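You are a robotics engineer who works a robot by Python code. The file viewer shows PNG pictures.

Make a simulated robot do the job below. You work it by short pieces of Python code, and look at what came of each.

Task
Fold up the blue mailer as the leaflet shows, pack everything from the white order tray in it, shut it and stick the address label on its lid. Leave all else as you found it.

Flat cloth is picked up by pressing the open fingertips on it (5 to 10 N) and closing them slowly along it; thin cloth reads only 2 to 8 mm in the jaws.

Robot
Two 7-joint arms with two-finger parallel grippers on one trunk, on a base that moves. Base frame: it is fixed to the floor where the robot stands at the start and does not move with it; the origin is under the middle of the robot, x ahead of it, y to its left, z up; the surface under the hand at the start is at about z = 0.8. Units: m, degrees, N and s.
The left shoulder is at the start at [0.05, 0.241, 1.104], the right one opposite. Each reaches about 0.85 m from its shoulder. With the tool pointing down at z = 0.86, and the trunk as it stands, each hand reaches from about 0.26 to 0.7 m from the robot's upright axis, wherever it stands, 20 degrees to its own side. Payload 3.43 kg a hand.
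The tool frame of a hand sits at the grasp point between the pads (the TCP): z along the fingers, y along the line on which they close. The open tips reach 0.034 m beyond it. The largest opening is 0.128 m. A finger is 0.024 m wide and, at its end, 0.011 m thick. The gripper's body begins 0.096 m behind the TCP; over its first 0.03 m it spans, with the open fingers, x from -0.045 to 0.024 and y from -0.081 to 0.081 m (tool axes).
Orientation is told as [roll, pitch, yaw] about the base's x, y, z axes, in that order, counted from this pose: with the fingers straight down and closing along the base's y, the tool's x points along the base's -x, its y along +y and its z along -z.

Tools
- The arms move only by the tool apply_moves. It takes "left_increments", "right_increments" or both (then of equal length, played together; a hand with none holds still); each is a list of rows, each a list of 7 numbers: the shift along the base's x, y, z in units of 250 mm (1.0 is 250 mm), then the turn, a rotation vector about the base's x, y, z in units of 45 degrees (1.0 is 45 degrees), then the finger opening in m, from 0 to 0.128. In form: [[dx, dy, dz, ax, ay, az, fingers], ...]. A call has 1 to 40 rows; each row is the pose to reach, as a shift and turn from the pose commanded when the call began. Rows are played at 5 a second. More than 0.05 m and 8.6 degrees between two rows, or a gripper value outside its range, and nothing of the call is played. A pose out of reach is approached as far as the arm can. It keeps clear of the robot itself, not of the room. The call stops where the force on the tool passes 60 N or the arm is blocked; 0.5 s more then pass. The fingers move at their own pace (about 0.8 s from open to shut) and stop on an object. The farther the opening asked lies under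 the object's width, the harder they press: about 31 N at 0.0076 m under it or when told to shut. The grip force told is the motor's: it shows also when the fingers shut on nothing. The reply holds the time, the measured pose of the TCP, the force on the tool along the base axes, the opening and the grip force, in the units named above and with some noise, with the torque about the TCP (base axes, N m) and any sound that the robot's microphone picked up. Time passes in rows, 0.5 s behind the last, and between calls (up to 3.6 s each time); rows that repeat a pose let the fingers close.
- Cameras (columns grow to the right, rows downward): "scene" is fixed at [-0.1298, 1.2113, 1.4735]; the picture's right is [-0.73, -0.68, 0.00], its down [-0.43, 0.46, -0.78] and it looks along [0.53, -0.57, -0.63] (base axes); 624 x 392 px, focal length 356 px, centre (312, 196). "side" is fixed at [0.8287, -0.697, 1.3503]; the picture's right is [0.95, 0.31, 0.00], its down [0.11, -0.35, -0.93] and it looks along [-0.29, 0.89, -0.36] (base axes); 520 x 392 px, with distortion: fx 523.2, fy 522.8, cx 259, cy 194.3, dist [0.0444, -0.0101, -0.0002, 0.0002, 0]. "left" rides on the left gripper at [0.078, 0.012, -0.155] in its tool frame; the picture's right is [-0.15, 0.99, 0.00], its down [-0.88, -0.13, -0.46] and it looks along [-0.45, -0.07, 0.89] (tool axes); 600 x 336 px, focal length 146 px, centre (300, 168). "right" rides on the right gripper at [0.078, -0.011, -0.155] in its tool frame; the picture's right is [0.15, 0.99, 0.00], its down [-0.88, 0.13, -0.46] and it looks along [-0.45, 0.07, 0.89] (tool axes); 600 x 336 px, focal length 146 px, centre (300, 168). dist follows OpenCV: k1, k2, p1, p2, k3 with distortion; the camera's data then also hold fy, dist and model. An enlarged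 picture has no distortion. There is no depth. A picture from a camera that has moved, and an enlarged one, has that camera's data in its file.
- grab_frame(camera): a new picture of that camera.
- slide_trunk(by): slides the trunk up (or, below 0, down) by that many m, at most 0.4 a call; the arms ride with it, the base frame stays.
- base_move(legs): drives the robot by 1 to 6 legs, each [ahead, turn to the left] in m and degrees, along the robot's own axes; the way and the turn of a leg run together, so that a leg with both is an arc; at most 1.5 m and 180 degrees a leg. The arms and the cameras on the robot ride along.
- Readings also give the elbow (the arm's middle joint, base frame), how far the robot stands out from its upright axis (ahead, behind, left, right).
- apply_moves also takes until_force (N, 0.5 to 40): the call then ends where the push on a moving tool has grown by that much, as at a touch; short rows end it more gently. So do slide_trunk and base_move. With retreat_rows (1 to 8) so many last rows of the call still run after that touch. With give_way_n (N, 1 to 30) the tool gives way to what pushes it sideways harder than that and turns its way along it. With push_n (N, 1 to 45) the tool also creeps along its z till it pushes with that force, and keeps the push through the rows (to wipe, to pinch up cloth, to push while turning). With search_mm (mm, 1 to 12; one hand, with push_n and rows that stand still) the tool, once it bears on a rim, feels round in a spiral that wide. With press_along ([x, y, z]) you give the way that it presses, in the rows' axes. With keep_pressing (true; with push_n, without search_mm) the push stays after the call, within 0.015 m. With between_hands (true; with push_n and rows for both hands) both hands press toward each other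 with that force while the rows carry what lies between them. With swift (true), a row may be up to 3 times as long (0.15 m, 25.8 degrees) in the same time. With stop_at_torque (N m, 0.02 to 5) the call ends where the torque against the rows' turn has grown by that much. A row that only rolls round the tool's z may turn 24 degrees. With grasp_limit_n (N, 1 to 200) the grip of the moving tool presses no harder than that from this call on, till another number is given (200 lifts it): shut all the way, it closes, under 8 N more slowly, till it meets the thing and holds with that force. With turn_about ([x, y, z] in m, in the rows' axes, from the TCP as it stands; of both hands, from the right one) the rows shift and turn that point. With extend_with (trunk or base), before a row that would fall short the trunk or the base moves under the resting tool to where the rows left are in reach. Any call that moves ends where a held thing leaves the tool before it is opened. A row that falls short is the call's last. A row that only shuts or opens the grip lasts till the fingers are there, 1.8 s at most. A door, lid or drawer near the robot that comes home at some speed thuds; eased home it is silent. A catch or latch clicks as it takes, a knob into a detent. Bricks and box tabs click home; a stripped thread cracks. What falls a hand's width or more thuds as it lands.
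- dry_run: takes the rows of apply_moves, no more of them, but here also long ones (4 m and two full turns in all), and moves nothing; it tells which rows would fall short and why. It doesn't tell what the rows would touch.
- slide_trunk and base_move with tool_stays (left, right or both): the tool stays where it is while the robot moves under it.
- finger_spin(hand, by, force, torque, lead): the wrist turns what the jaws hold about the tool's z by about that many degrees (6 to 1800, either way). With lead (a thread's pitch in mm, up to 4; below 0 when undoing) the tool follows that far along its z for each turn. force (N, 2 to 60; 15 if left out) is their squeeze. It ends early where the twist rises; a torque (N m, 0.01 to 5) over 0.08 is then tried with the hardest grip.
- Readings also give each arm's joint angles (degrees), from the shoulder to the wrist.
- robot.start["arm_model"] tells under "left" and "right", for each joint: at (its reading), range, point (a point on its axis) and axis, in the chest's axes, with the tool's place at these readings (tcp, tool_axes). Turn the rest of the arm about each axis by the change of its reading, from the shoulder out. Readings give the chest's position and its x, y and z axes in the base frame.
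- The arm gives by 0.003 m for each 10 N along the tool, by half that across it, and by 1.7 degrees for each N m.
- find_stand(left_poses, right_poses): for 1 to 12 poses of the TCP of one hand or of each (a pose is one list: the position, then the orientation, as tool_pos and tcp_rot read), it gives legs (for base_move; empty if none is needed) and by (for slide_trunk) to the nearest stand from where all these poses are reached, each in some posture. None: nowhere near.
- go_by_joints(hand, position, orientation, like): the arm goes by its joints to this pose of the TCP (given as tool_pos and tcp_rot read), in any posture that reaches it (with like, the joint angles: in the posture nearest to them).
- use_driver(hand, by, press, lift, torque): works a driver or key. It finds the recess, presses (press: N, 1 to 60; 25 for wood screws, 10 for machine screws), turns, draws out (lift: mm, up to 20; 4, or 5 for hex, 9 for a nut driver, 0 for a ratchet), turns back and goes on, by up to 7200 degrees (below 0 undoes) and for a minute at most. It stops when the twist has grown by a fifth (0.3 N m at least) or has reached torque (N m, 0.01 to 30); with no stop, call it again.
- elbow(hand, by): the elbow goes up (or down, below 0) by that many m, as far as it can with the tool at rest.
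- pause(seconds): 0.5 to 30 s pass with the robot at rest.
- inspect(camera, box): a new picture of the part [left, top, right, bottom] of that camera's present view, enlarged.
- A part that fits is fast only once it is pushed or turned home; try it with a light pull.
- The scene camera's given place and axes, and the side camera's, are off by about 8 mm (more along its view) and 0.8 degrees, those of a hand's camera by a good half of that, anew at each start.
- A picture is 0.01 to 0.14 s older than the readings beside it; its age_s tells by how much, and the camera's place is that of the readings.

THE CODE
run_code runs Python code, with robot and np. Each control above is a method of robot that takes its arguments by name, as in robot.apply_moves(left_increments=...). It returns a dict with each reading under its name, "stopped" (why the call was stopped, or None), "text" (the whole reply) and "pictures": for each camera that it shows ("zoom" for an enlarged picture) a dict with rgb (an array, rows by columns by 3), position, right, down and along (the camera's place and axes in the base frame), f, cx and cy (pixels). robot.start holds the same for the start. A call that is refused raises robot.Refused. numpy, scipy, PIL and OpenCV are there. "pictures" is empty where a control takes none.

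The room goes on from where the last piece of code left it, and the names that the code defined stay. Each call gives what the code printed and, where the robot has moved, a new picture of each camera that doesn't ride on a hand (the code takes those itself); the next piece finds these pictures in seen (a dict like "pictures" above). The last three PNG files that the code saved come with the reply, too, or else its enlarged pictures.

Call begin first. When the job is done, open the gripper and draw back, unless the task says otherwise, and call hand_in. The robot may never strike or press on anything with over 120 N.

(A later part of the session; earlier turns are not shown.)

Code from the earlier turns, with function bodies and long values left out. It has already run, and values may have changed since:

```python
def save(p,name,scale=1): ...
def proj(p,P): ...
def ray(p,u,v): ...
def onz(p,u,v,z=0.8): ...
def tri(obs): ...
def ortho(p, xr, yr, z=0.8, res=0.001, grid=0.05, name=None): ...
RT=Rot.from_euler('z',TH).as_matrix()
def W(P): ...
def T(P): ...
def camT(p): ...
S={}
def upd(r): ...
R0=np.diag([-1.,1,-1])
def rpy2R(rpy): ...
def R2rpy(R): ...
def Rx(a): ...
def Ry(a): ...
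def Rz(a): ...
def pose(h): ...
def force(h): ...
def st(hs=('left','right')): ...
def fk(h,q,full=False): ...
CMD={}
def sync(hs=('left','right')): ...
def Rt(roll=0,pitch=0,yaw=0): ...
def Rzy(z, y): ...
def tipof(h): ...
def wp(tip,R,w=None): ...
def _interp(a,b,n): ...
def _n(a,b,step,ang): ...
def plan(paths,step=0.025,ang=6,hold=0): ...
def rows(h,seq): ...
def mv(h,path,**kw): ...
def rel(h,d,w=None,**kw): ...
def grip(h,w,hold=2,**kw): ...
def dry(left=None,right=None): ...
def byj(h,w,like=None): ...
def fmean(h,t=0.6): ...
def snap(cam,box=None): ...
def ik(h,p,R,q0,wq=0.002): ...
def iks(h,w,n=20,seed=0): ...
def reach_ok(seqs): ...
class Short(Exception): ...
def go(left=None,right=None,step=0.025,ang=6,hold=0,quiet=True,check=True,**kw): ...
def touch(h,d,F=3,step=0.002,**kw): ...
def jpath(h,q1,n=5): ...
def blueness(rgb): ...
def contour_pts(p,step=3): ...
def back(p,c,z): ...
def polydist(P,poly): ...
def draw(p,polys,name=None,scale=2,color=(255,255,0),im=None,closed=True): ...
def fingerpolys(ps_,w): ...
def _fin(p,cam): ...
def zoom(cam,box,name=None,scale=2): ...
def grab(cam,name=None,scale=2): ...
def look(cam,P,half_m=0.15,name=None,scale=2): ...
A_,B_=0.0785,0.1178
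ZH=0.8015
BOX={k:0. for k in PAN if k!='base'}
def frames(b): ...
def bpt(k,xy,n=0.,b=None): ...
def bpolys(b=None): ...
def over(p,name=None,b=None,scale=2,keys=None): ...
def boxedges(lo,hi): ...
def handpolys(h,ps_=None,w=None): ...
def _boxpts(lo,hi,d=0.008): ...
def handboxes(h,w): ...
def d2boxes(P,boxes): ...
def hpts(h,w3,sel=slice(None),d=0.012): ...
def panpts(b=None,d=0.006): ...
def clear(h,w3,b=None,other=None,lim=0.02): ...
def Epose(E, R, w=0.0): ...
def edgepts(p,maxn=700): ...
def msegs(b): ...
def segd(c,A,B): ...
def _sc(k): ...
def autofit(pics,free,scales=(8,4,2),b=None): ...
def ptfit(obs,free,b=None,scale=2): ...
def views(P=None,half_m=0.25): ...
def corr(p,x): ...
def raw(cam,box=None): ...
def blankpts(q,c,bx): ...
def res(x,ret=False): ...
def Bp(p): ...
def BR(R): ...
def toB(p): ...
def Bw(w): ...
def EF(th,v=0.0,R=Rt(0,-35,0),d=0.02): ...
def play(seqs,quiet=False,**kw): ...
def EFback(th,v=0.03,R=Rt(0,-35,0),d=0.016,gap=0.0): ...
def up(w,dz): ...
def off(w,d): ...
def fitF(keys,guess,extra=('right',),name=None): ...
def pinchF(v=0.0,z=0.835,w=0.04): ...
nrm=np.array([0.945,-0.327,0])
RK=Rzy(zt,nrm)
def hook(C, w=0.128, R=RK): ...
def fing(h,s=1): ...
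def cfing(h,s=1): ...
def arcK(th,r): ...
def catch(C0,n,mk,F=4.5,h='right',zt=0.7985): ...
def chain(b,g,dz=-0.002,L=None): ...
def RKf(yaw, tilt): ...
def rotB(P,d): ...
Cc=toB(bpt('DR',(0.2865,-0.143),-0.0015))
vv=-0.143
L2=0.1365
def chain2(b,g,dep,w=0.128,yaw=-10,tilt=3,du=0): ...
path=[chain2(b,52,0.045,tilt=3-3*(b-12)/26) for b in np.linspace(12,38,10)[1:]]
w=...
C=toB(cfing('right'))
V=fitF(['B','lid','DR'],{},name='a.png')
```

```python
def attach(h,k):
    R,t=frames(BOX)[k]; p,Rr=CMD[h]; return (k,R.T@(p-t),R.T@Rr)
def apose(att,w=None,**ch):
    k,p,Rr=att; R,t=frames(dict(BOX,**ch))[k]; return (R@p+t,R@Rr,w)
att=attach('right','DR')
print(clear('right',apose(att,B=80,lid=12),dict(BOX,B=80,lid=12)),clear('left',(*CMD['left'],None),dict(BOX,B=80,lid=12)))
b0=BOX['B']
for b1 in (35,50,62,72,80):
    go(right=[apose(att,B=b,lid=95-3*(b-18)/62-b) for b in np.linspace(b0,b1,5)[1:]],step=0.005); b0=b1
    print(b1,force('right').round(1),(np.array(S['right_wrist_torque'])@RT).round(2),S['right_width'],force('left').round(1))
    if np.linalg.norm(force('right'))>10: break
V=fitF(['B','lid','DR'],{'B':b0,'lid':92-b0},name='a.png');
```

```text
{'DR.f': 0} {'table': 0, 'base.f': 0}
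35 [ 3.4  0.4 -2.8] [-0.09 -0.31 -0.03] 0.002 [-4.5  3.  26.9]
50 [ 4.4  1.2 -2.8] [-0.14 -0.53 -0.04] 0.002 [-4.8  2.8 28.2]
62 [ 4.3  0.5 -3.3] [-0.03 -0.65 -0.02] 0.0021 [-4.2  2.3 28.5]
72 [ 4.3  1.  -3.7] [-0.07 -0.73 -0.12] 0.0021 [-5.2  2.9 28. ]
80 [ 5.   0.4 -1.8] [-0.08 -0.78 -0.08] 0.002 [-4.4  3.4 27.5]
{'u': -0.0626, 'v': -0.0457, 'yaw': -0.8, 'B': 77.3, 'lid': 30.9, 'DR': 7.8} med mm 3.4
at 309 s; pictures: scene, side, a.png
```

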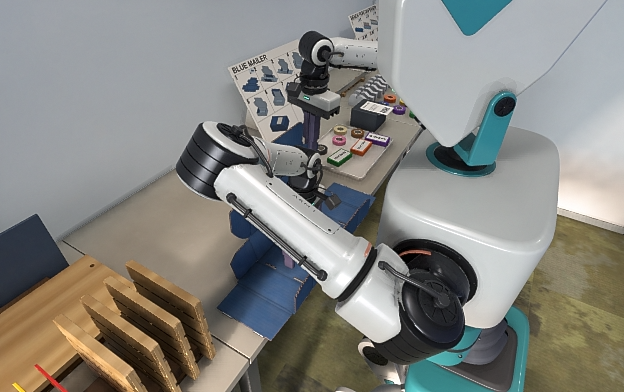

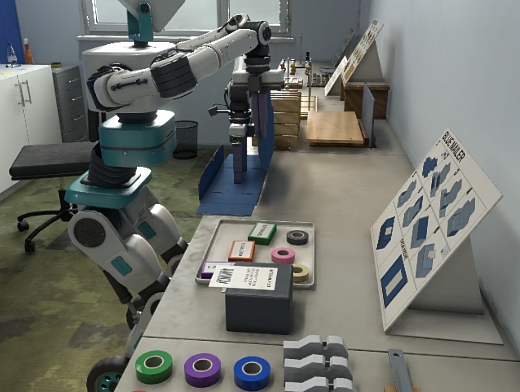

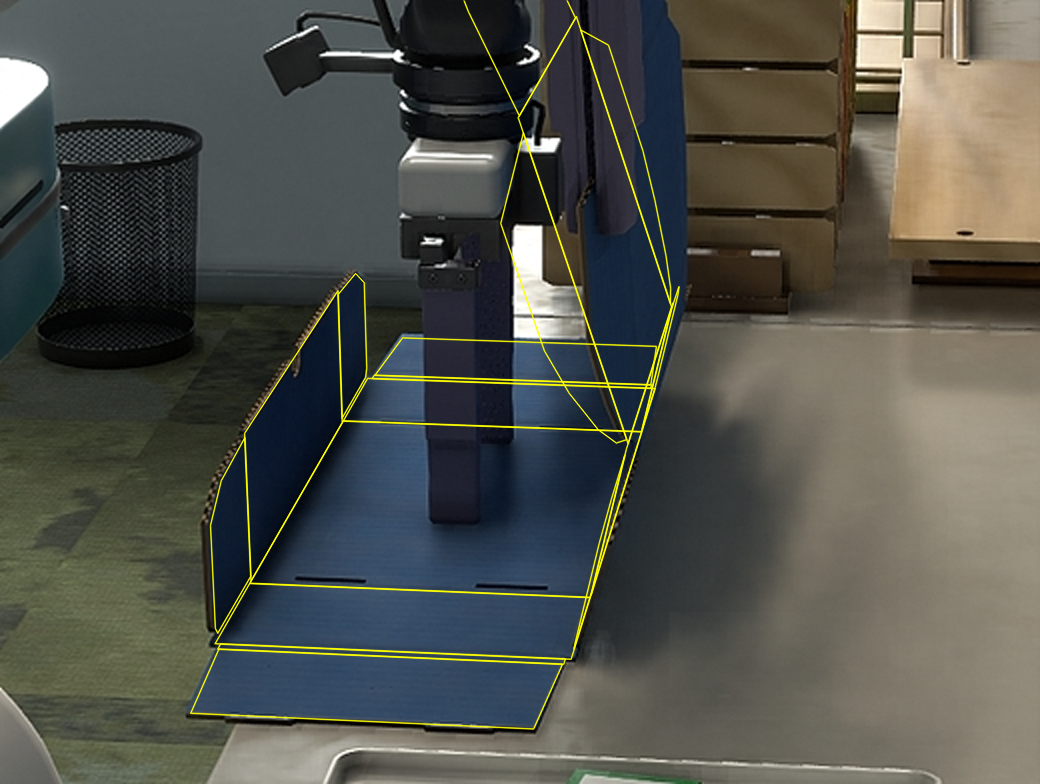

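```python
go(right=[apose(att,B=b,lid=g) for b,g in zip(np.linspace(80,50,7)[1:],np.linspace(12,22,7)[1:])],step=0.008)
print(force('right').round(1),(np.array(S['right_wrist_torque'])@RT).round(2))
grip('right',0.05,hold=3)
p,R=CMD['right']; go(right=[(p+[0,-0.06,0]-0.02*R[:,2],R,None),(p+[-0.02,-0.16,0]-0.02*R[:,2],R,None)],step=0.015)
def views(P=None,half_m=0.27):
    P=[BOX['u']+0.03,BOX['v'],0.92] if P is None else P
    return [look('side',P,half_m),look('scene',P,half_m*1.3)]
V=fitF(['B','lid','DR','tuck'],{'B':48,'lid':25,'DR':3},name='a.png'); over(V[2],'b.png');
```

```text
[ 4.2 -0.3  2.4] [-0.21 -0.49  0.01]
{'u': -0.0626, 'v': -0.046, 'yaw': -0.9, 'B': 40.3, 'lid': 30.5, 'DR': 0.2, 'tuck': 35.5} med mm 4.9
at 317 s; pictures: scene, side, a.png, b.png
```

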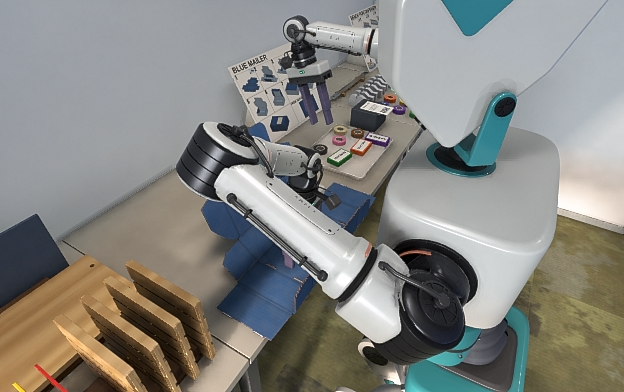

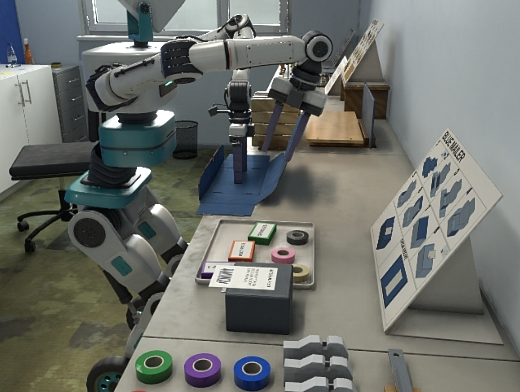

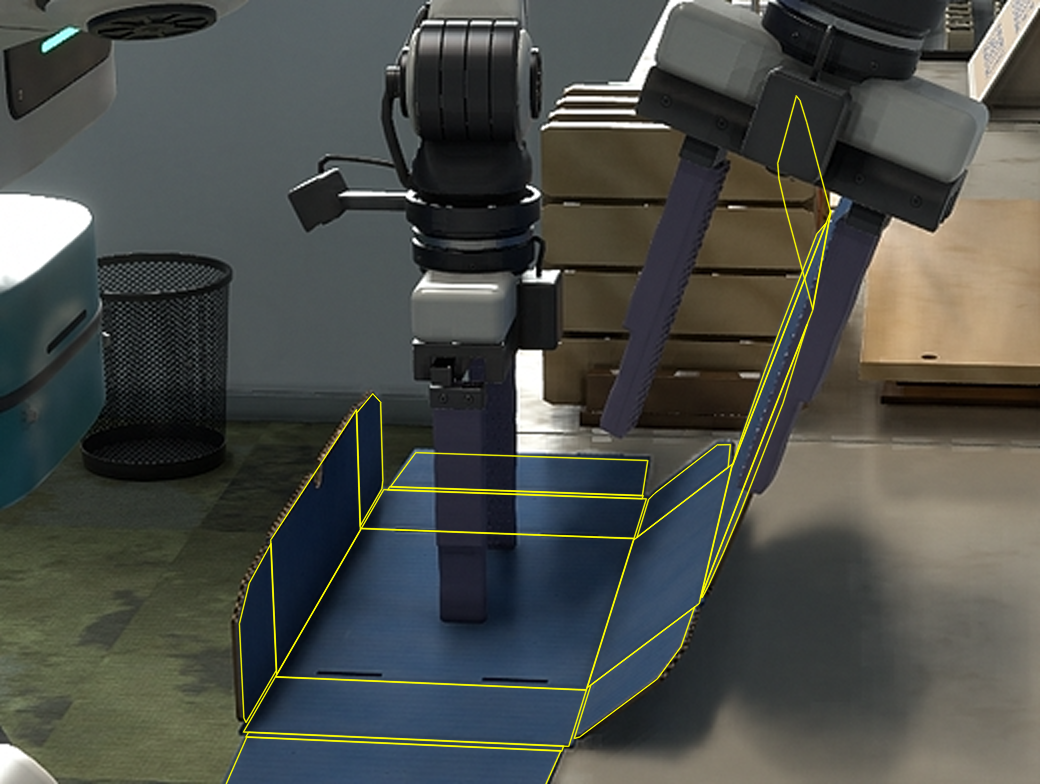

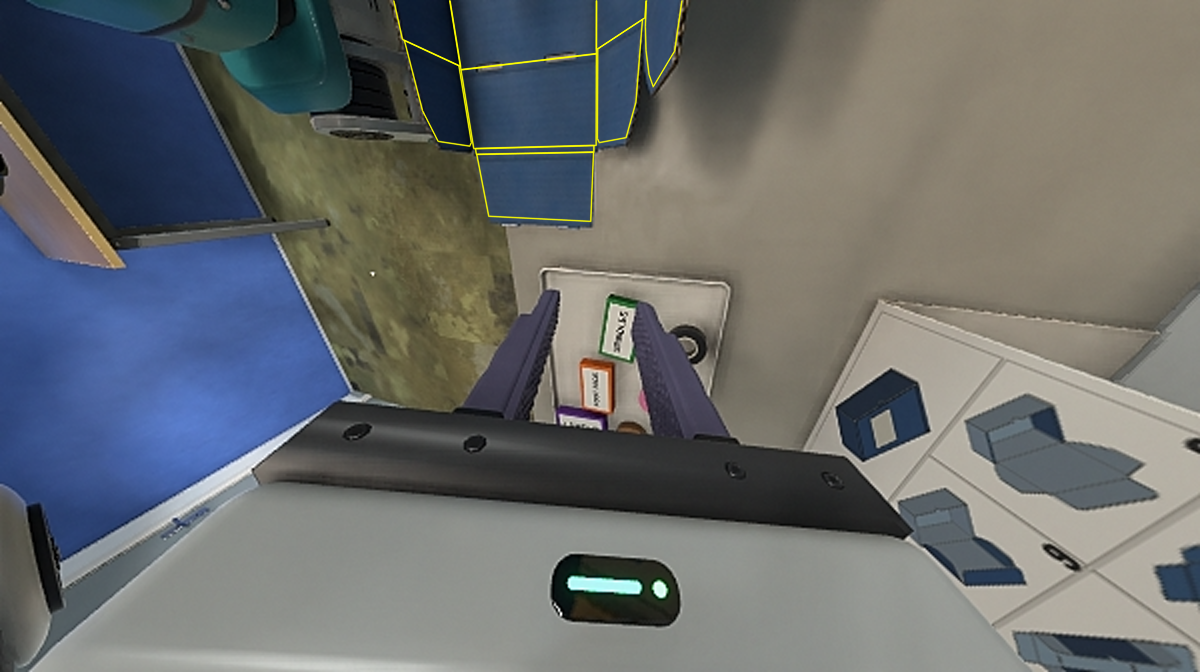

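```python
BOX.update(tuck=0,DR=1)
def pinchP(k,xy,bt,w,s=-1,b=None,back=0.0):
    # tool in the plane of panel k, coming from side s (-1 right), bt = angle from sideways toward 'from the far end'
    R,t=frames(b or BOX)[k]; a=np.radians(bt)
    zt=R@np.array([-np.sin(a),-s*np.cos(a),0]); yt=R@np.array([0,0,s*1.0])
    Rr=Rzy(zt,yt); return wp(R@np.array([*xy,0])+t-back*zt,Rr,w)
RHL=Rx(-22)@Rt(0,0,90)
wl=Bw(wp([0.015,0.218,0.808],RHL,0.07))
pz=lambda b,w=0.003,back=0: pinchP('lid',(0.185,-0.085),25,w,-1,b,back)
print('cam dir',pz(BOX)[1][:,0].round(2))
for B,g in((40,30),(60,22),(90,10),(115,5),(138,5)):
    bb=dict(BOX,B=B,lid=g); w=pz(bb); print(B,clear('right',w,bb,other=wl),clear('left',wl,bb,other=w),'wrist',(w[0]-0.236*w[1][:,2]).round(2))
dry(right=[pz(BOX,0.04,0.12),pz(BOX,0.04)]+[pz(dict(BOX,B=B,lid=g)) for B,g in((60,22),(90,10),(115,5),(138,5))]);
p,R=CMD['left']
dry(left=[(p+[0,0,0.13],R,None),up(wl,0.13),wl]);
```

```text
cam dir [0.31 0.42 0.86]
40 {'lid.f': 1, 'DR.f': 0} {'table': 4, 'SL.f': 19, 'spL.f': 15, 'IL.f': 3} wrist [ 0.12 -0.38  0.99]
60 {'lid.f': 1, 'DR.f': 0} {'table': 4, 'SL.f': 19, 'spL.f': 15, 'IL.f': 3} wrist [ 0.07 -0.38  1.01]
90 {'lid.f': 1, 'DR.f': 0} {'table': 4, 'SL.f': 19, 'spL.f': 15, 'IL.f': 3} wrist [-0.02 -0.38  1.02]
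115 {'lid.f': 1, 'DR.f': 0} {'table': 4, 'SL.f': 19, 'spL.f': 15, 'IL.f': 3} wrist [-0.09 -0.38  1.  ]
138 {'lid.f': 1, 'eFR.BODY': 14, 'DR.f': 0} {'table': 4, 'eBL.f': 18, 'SL.f': 19, 'spL.f': 15, 'IL.f': 3} wrist [-0.16 -0.37  0.94]
every row is in reach
every row is in reach
at 317 s; pictures: scene, side
```

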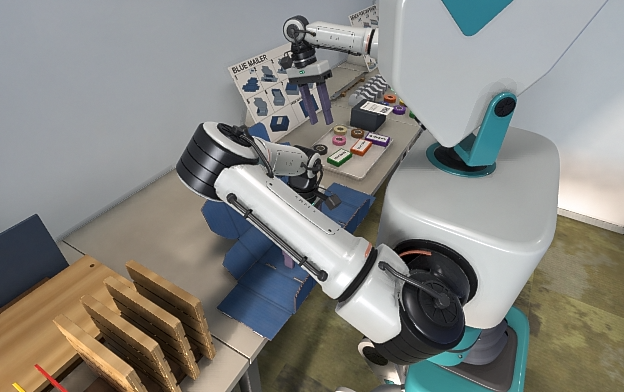

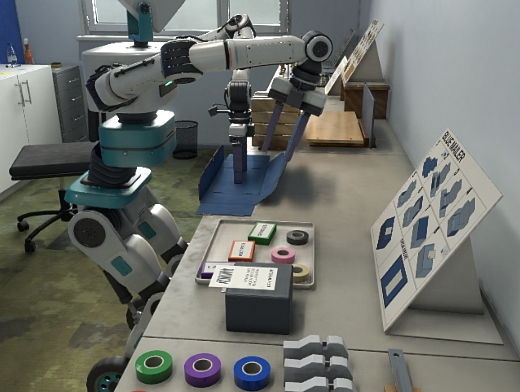

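```python
p,R=CMD['left']
go(left=[(p+[0,0,0.13],R,None),(p+[0,0.06,0.135],R,0.07),up(wl,0.13),up(wl,0.01)])
touch('left',[0,0,-0.025],4); rel('left',[0,0,-0.012]); print(fmean('left'))
go(right=[pz(BOX,0.04,0.125)],step=0.015); st()
V=fitF(['B','lid','DR'],{},name='a.png'); over(V[2],'b.png'); print(S['right_elbow'],S['left_elbow'])
```

```text
touch tip [-0.0435  0.1717  0.8067] F [-0.3  0.6  0.7]
(array([-0.04250459,  0.17067388,  0.80700949]), array([-4.1272584 ,  5.07796594, 27.4       ]))
left tcp [-0.0423  0.1832  0.8386] tip [-0.0425  0.1706  0.807 ] rpy [ 0.  21.8 89.2] F [-3.3  4.6 28.3] M [ 0.13  0.31 -0.01] w 0.0703 g 0.3 q [109, 59, -124, 121, -76, 52, -39]
right tcp [ 0.0988 -0.2796  0.9467] tip [ 0.0946 -0.2487  0.9331] rpy [ -39.5   58.8 -126.3] F [-0.7  0.2  0.6] M [ 0.01  0.01 -0.02] w 0.0403 g 0.0 q [82, 52, -92, 52, -23, 94, -80]
{'u': -0.0629, 'v': -0.0461, 'yaw': -0.8, 'B': 37.7, 'lid': 31.3, 'DR': 0.6} med mm 2.8
[0.2841, 0.3085, 1.0838] [0.0449, 1.2501, 1.1566]
at 330 s; pictures: scene, side, a.png, b.png
```

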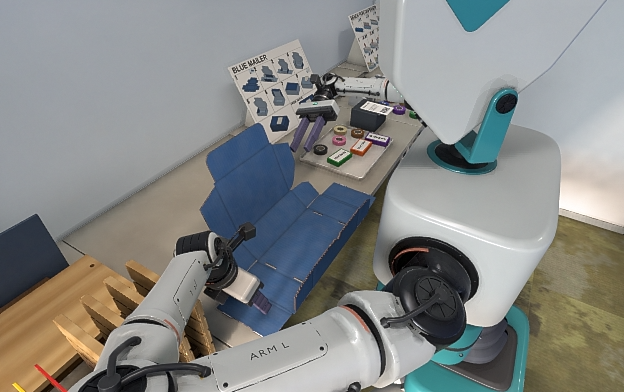

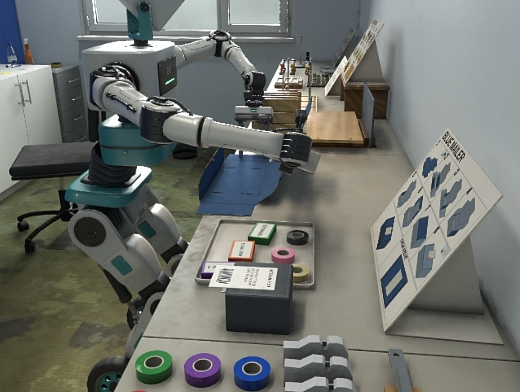

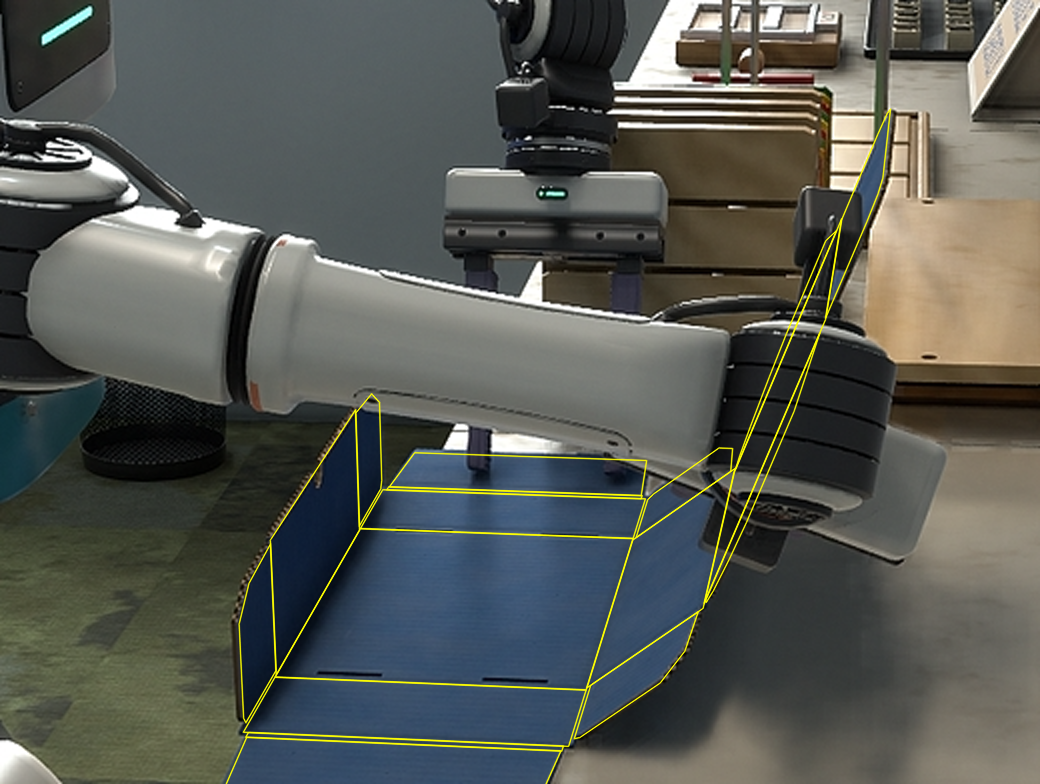

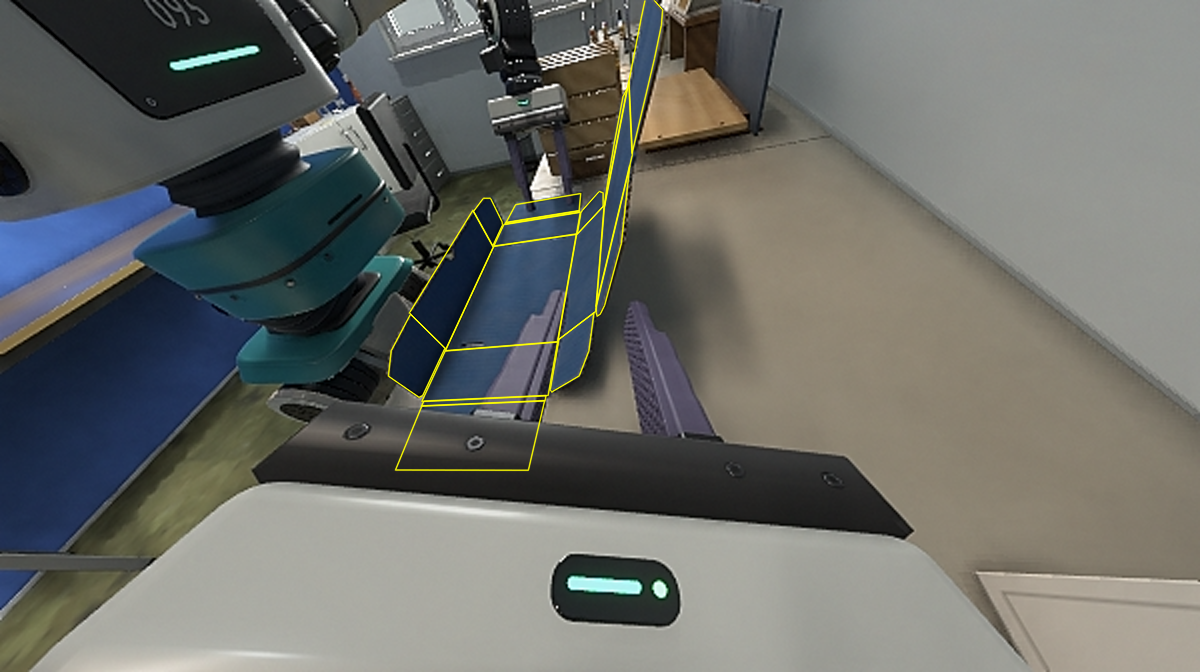

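```python
def mom(h): return (np.array(S[h+'_wrist_torque'])@RT).round(2)
go(right=[pz(BOX,0.04,0.06),pz(BOX,0.04)],step=0.012); grip('right',0.0,hold=3); print(force('right').round(1),mom('right'),S['right_width'])
cur=(BOX['B'],BOX['lid'])
def foldB(tg,n=5):
    global cur
    go(right=[pz(dict(BOX,B=b,lid=g),0.0) for b,g in zip(np.linspace(cur[0],tg[0],n+1)[1:],np.linspace(cur[1],tg[1],n+1)[1:])],step=0.007,ang=3); cur=tg
    print(tg,force('right').round(1),mom('right'),force('left').round(1),'elbow',T(S['right_elbow']).round(2))
for tg in((55,25),(72,17),(90,8),(105,4)):
    foldB(tg)
    if np.linalg.norm(force('right'))>12: break
V=fitF(['B','lid'],{'B':cur[0],'lid':cur[1],'DR':0},name='a.png'); over(V[1],'b.png'); over(V[2],'c.png');
```

```text
[0.8 0.2 1.1] [ 0.03 -0.09  0.02] 0.0022
(55, 25) [ 2.3 -3.6  0. ] [-0.04 -0.1  -0.12] [-3.9  4.5 24.5] elbow [-0.2  -0.49  1.07]
(72, 17) [ 2.3 -3.8 -0.6] [-0.25 -0.21 -0.19] [-3.4  4.3 25.2] elbow [-0.23 -0.51  1.08]
(90, 8) [ 4.3 -3.6 -1.2] [-0.37 -0.34 -0.4 ] [-2.6  3.2 23.6] elbow [-0.27 -0.53  1.08]
(105, 4) [ 4.  -4.8  1. ] [-0.1  -0.36 -0.36] [-3.6  4.7 24.9] elbow [-0.3  -0.54  1.09]
{'u': -0.0675, 'v': -0.0467, 'yaw': -2.2, 'B': 98.9, 'lid': 10.9} med mm 3.2
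at 339 s; pictures: scene, side, a.png, b.png, c.png
```

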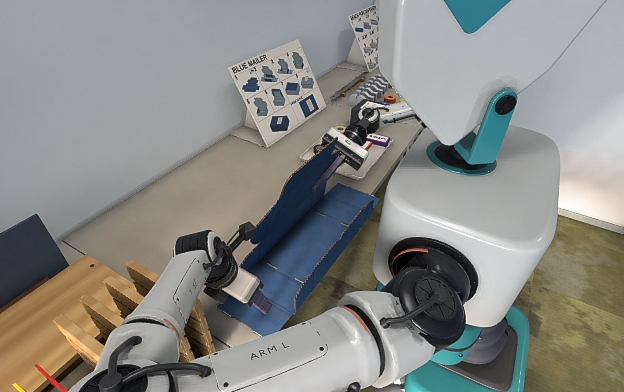

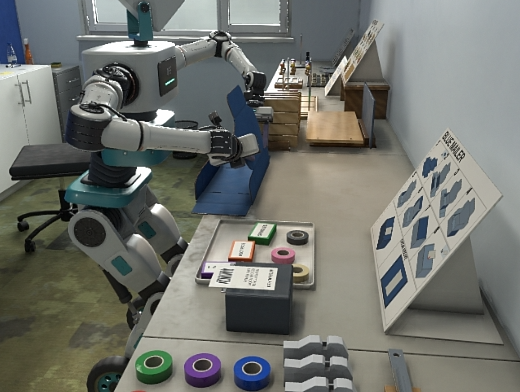

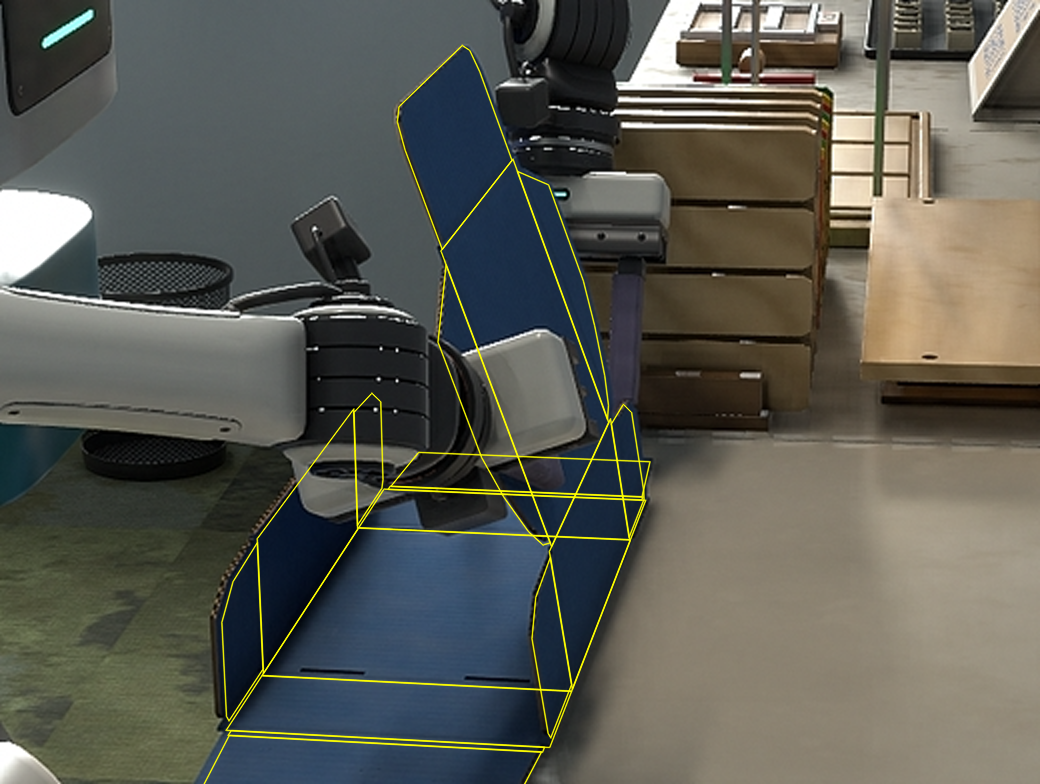

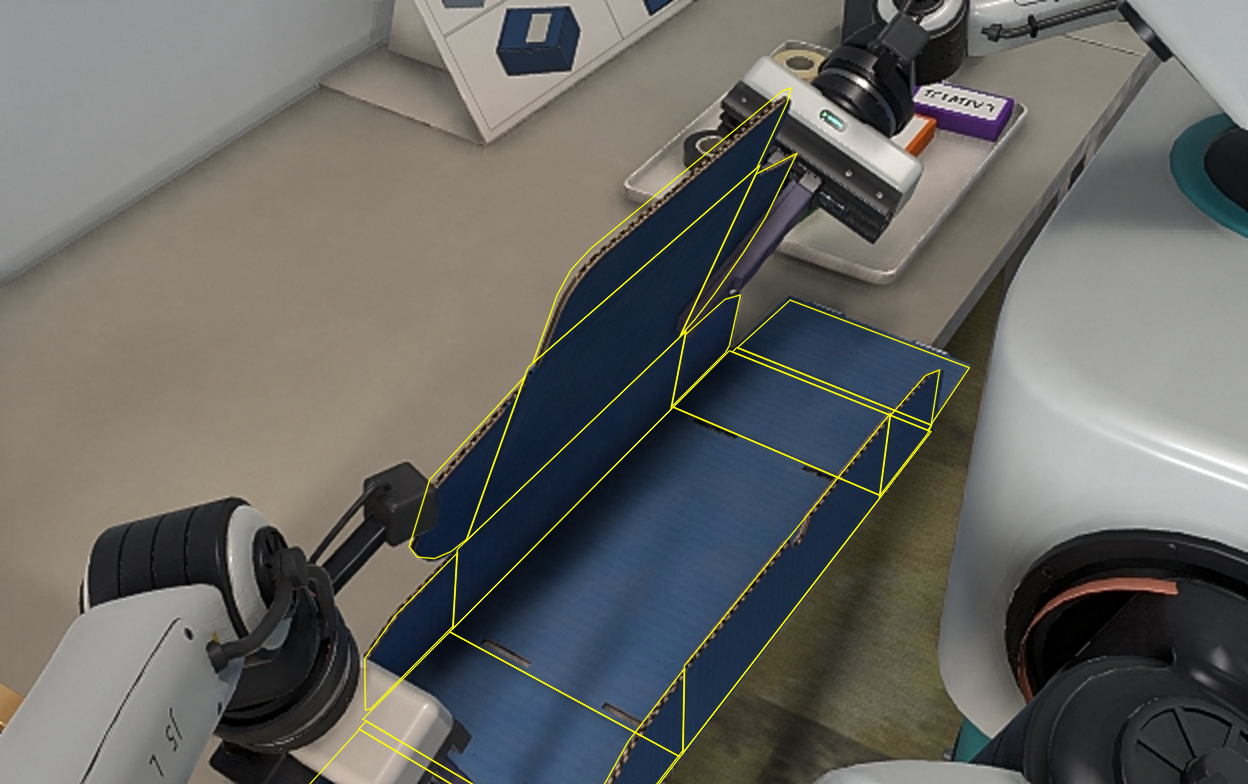

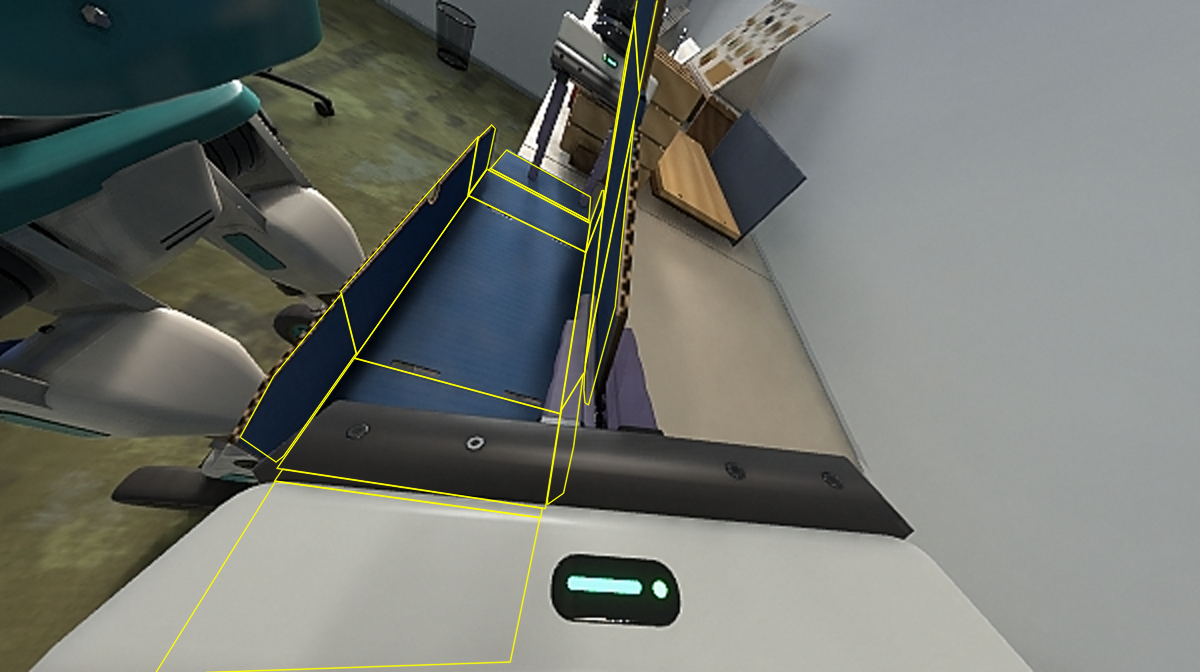

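```python
rel('right',[0,-0.002,0])
att=attach('right','lid'); cur=(BOX['B'],BOX['lid'])
def foldB(tg,n=5):
    global cur
    go(right=[apose(att,B=b,lid=g) for b,g in zip(np.linspace(cur[0],tg[0],n+1)[1:],np.linspace(cur[1],tg[1],n+1)[1:])],step=0.007,ang=3); cur=tg
    print(tg,force('right').round(1),mom('right'),force('left').round(1),'elbow',T(S['right_elbow']).round(2))
bb=dict(BOX,B=142,lid=-2); print(clear('right',apose(att,B=142,lid=-2),bb),clear('left',(*CMD['left'],None),bb))
for tg in((115,5),(128,1),(140,-2)):
    foldB(tg)
    if np.linalg.norm(force('right'))>13: break
B0=dict(BOX)
V=fitF(['B','lid'],{'B':cur[0]-3,'lid':cur[1]+3},name='a.png'); over(V[1],'b.png'); over(V[2],'c.png');
```

```text
{'lid.f': 0, 'eFR.BODY': 16, 'DR.f': 0} {'table': 0, 'SL.f': 16, 'spL.f': 10, 'IL.f': 0}
(115, 5) [ 4.6 -1.2  1.1] [ 0.03 -0.3  -0.44] [-2.5  3.2 24.3] elbow [-0.33 -0.54  1.09]
(128, 1) [ 4.3 -3.   3. ] [ 0.44 -0.39 -0.23] [-1.9  3.3 25. ] elbow [-0.35 -0.54  1.1 ]
(140, -2) [ 3.1 -6.6  8. ] [ 1.01 -0.54  0.38] [-2.7  3.2 25.4] elbow [-0.36 -0.55  1.1 ]
{'u': -0.07, 'v': -0.045, 'yaw': -2.7, 'B': 134.9, 'lid': 4.4} med mm 2.5
at 344 s; pictures: scene, side, a.png, b.png, c.png
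```

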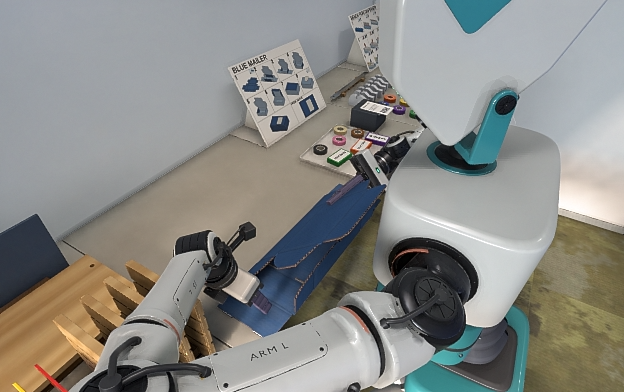

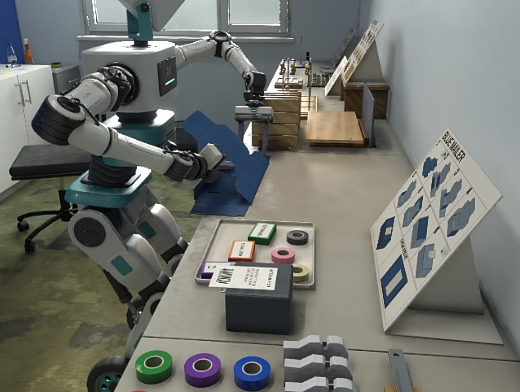

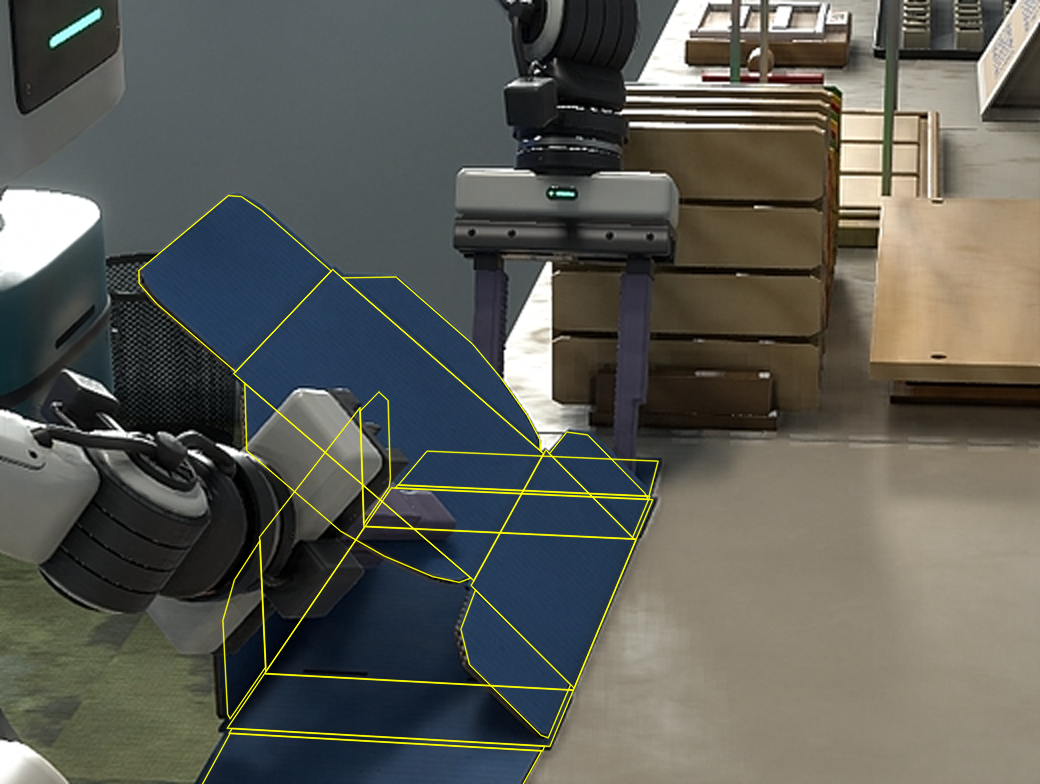

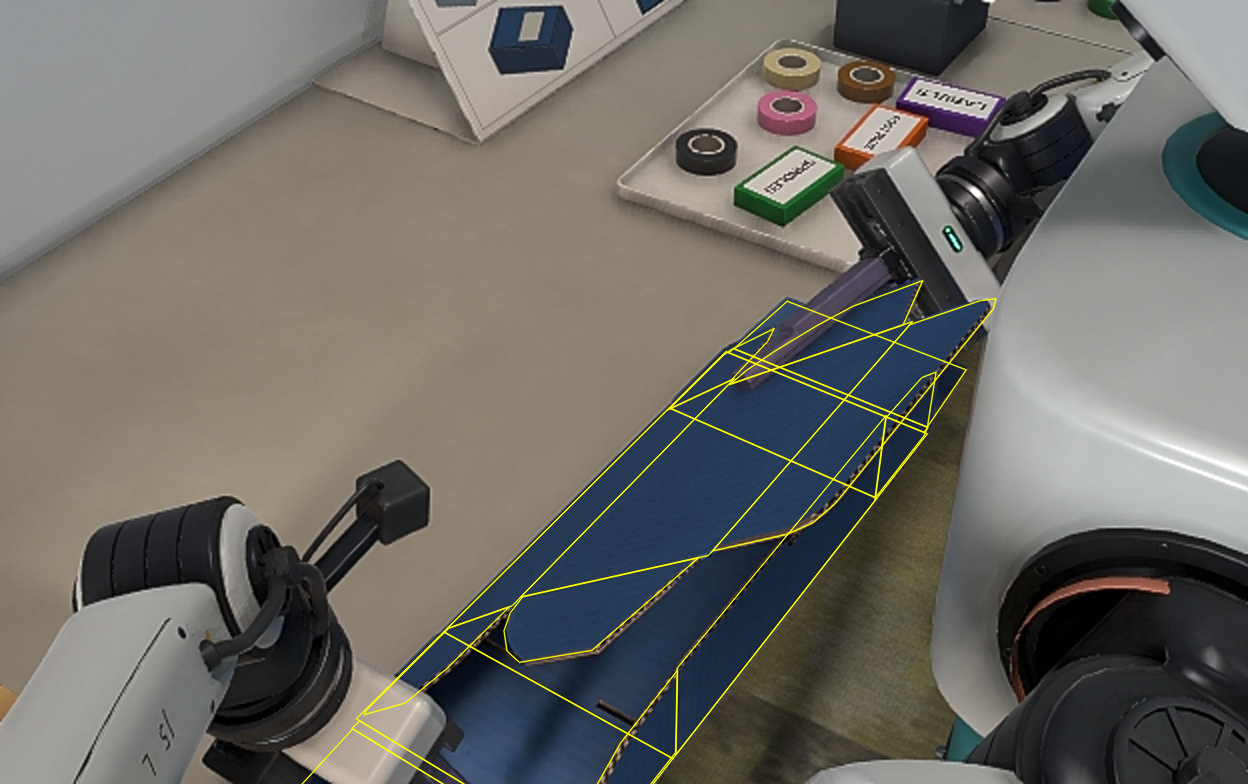

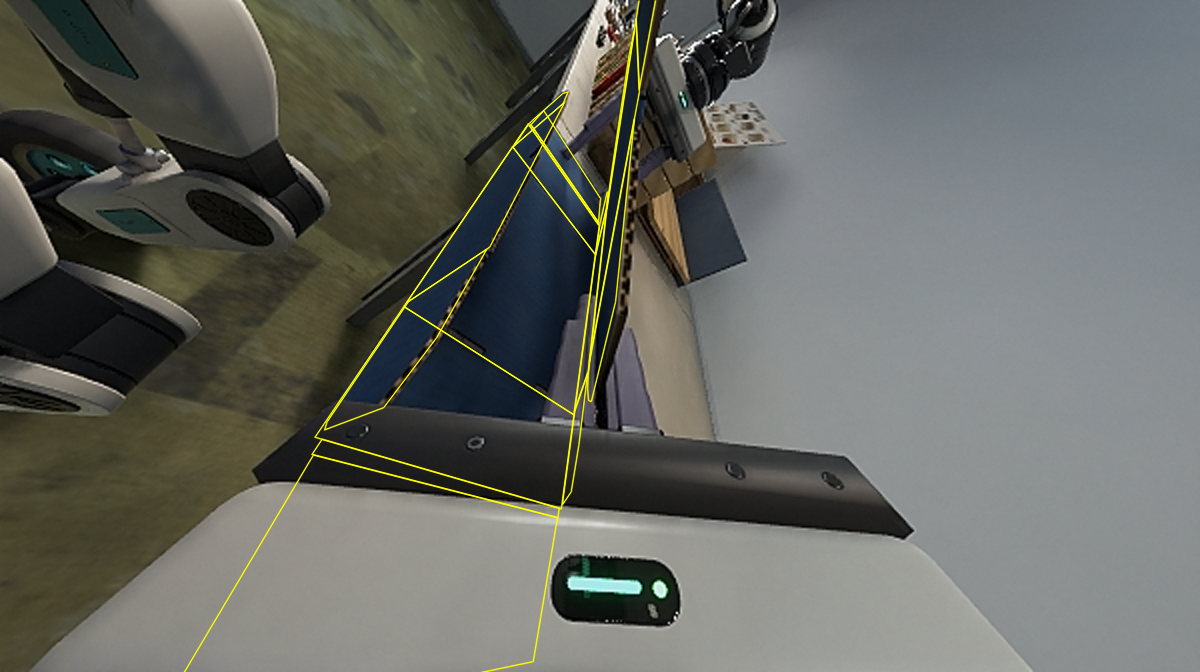

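```python
Bnow=dict(BOX); BOX.update(B0)
for tg in((120,0),(100,0)): foldB(tg)
BOX.update(u=Bnow['u'],v=Bnow['v'],yaw=Bnow['yaw'])
V=fitF(['B','lid'],{'B':98,'lid':2})
att=attach('right','lid'); cur=(BOX['B'],BOX['lid'])
for tg in((92,-5),(91,-15),(90,-24)):
    foldB(tg,3)
    if np.linalg.norm(mom('right'))>1.2: break
V=fitF(['B','lid'],{'B':cur[0],'lid':cur[1]},name='a.png')
foldB((89,-3),4)
grip('right',0.04,hold=3)
V=fitF(['B','lid'],{'B':89,'lid':-3},name='b.png'); over(V[1],'c.png');
```

```text
(120, 0) [-1.  -4.9  4.4] [-0.55 -0.17 -0.63] [-2.3  3.2 24.1] elbow [-0.33 -0.55  1.1 ]
(100, 0) [ 1.  -3.1 -0.8] [-0.16 -0.12 -0.35] [-4.   3.3 24.2] elbow [-0.29 -0.54  1.09]
{'u': -0.0695, 'v': -0.0463, 'yaw': -2.7, 'B': 99.6, 'lid': 0.5} med mm 3.4
(92, -5) [ 1.3 -4.3  1.5] [-0.14 -0.07 -0.42] [-2.9  3.8 24.9] elbow [-0.25 -0.52  1.08]
(91, -15) [ 2.2 -3.4  1.3] [-0.19 -0.15 -0.28] [-3.   3.8 24.5] elbow [-0.23 -0.51  1.08]
(90, -24) [ 2.  -3.3  3.2] [-0.29 -0.16 -0.26] [-2.2  2.8 24.1] elbow [-0.21 -0.5   1.07]
{'u': -0.0697, 'v': -0.048, 'yaw': -2.3, 'B': 90.1, 'lid': -24.1} med mm 3.2
(89, -3) [1.3 0.7 2.8] [-0.24 -0.02 -0.35] [-1.2  1.1 23.8] elbow [-0.25 -0.52  1.08]
{'u': -0.0691, 'v': -0.0476, 'yaw': -2.6, 'B': 89.7, 'lid': -4.6} med mm 3.3
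at 357 s; pictures: scene, side, a.png, b.png, c.png
```

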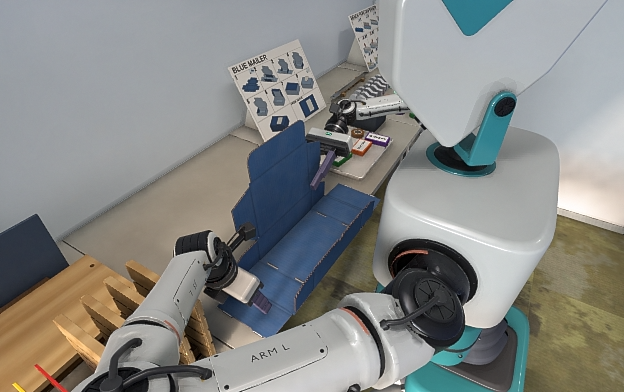

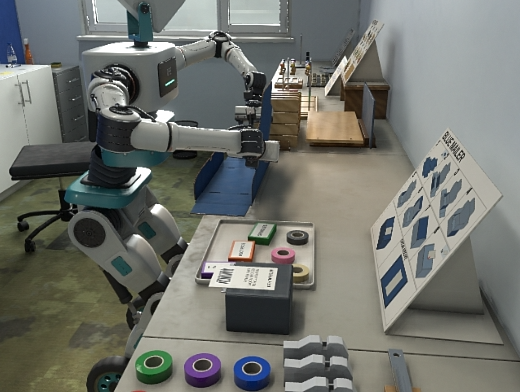

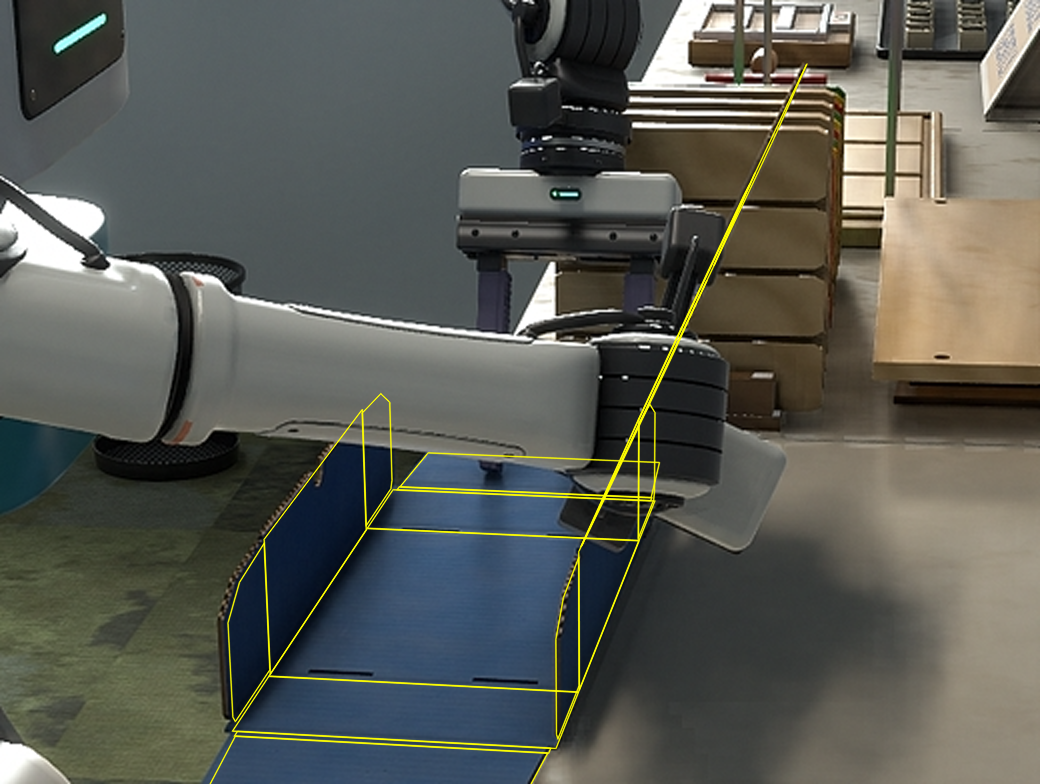

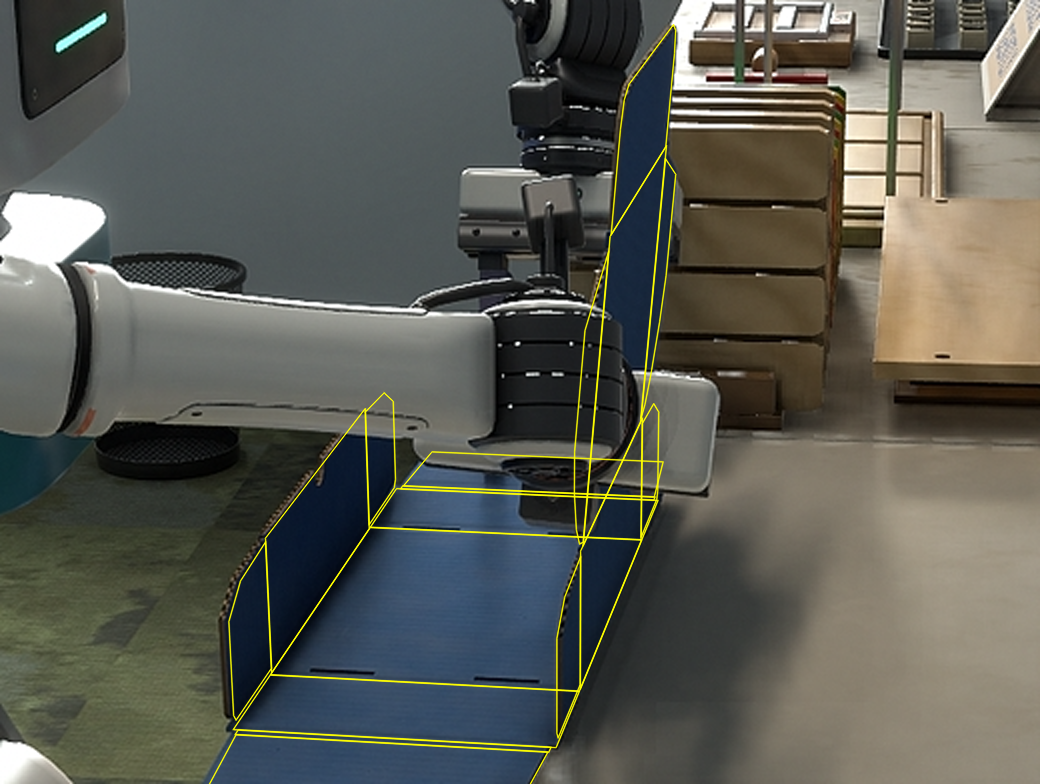

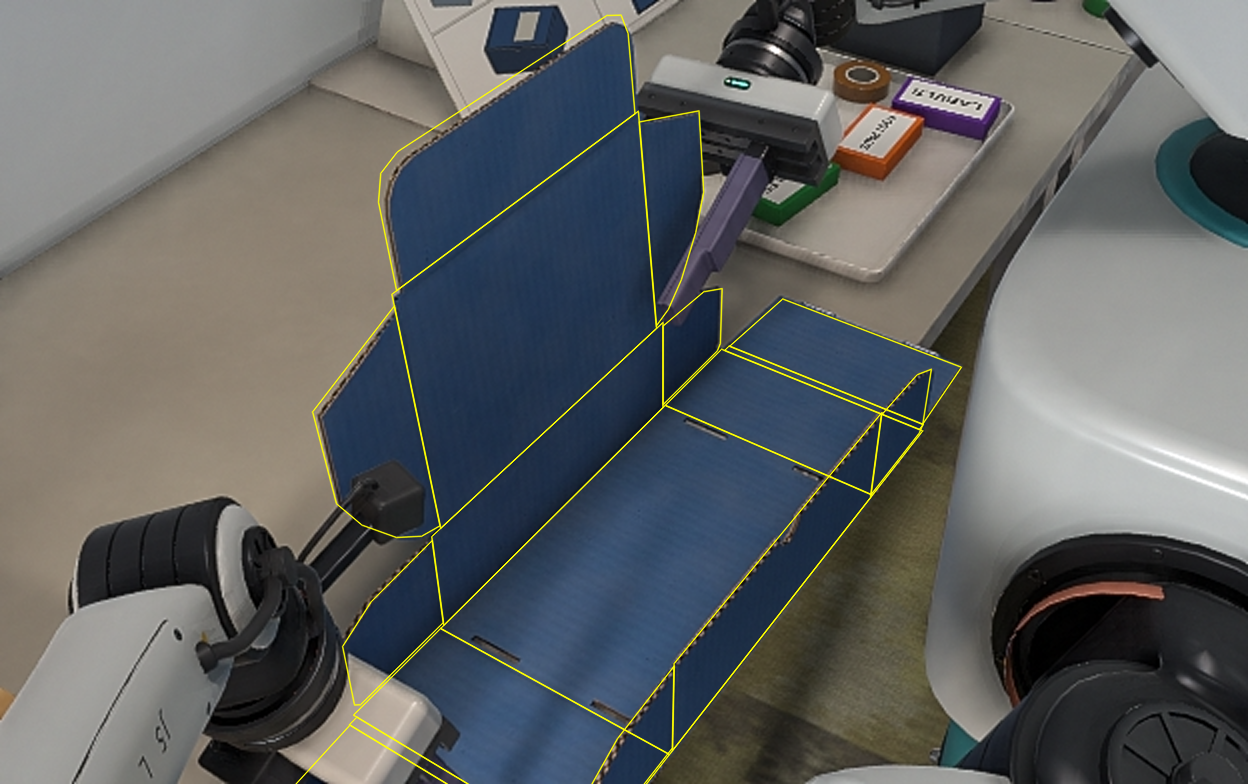

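```python
p,R=CMD['right']; go(right=(p-0.13*R[:,2],R,None),step=0.015)
def pushP(k,xy,R,b,gap=0.0,w=0.0,side=-1):
    Rk,t=frames(b)[k]; o=Rk[:,2]*side
    return wp(Rk@np.array([*xy,0])+t+o*(0.0015+gap+0.012*abs(R[:,0]@o)+(0.011+w/2)*abs(R[:,1]@o)),R,w)
def earpose(k,phi,gap=0.0,r=0.052,hz=0.03):
    s=1 if k[2]=='L' else -1; f=1 if k[1]=='B' else -1
    pitch=-18*np.clip((phi-40)/80,0,1) if f==1 else 0
    R=BR(Ry(pitch)@Rx(-s*TILT[s])@R0)
    return pushP(k,(f*(A_+hz),s*(0.115+r)),R,dict(BOX,**{k:phi}),gap)
TILT={-1:35,1:25}
for k in('eBR','eFR'):
    for phi in(0,20,45,90,120,138):
        print(k,phi,clear('right',earpose(k,phi),dict(BOX,**{k:phi}),lim=0.015))
w=earpose('eBR',0,0.008); dry(right=[off(w,[0,-0.06,0.08]),w]+[earpose('eBR',a) for a in(0,45,90,138)]);
```

```text
eBR 0 {'eBR.f': 1}
eBR 20 {'eBR.f': 2}
eBR 45 {'eBR.f': 3}
eBR 90 {'eBR.f': 2}
eBR 120 {'eBR.f': 2}
eBR 138 {'eBR.f': 3}
eFR 0 {'eFR.f': 1}
eFR 20 {'eFR.f': 2}
eFR 45 {'eFR.f': 3}
eFR 90 {'eFR.f': 3}
eFR 120 {'eFR.f': 3}
eFR 138 {'eFR.f': 3}
every row is in reach
at 359 s; pictures: scene, side
```

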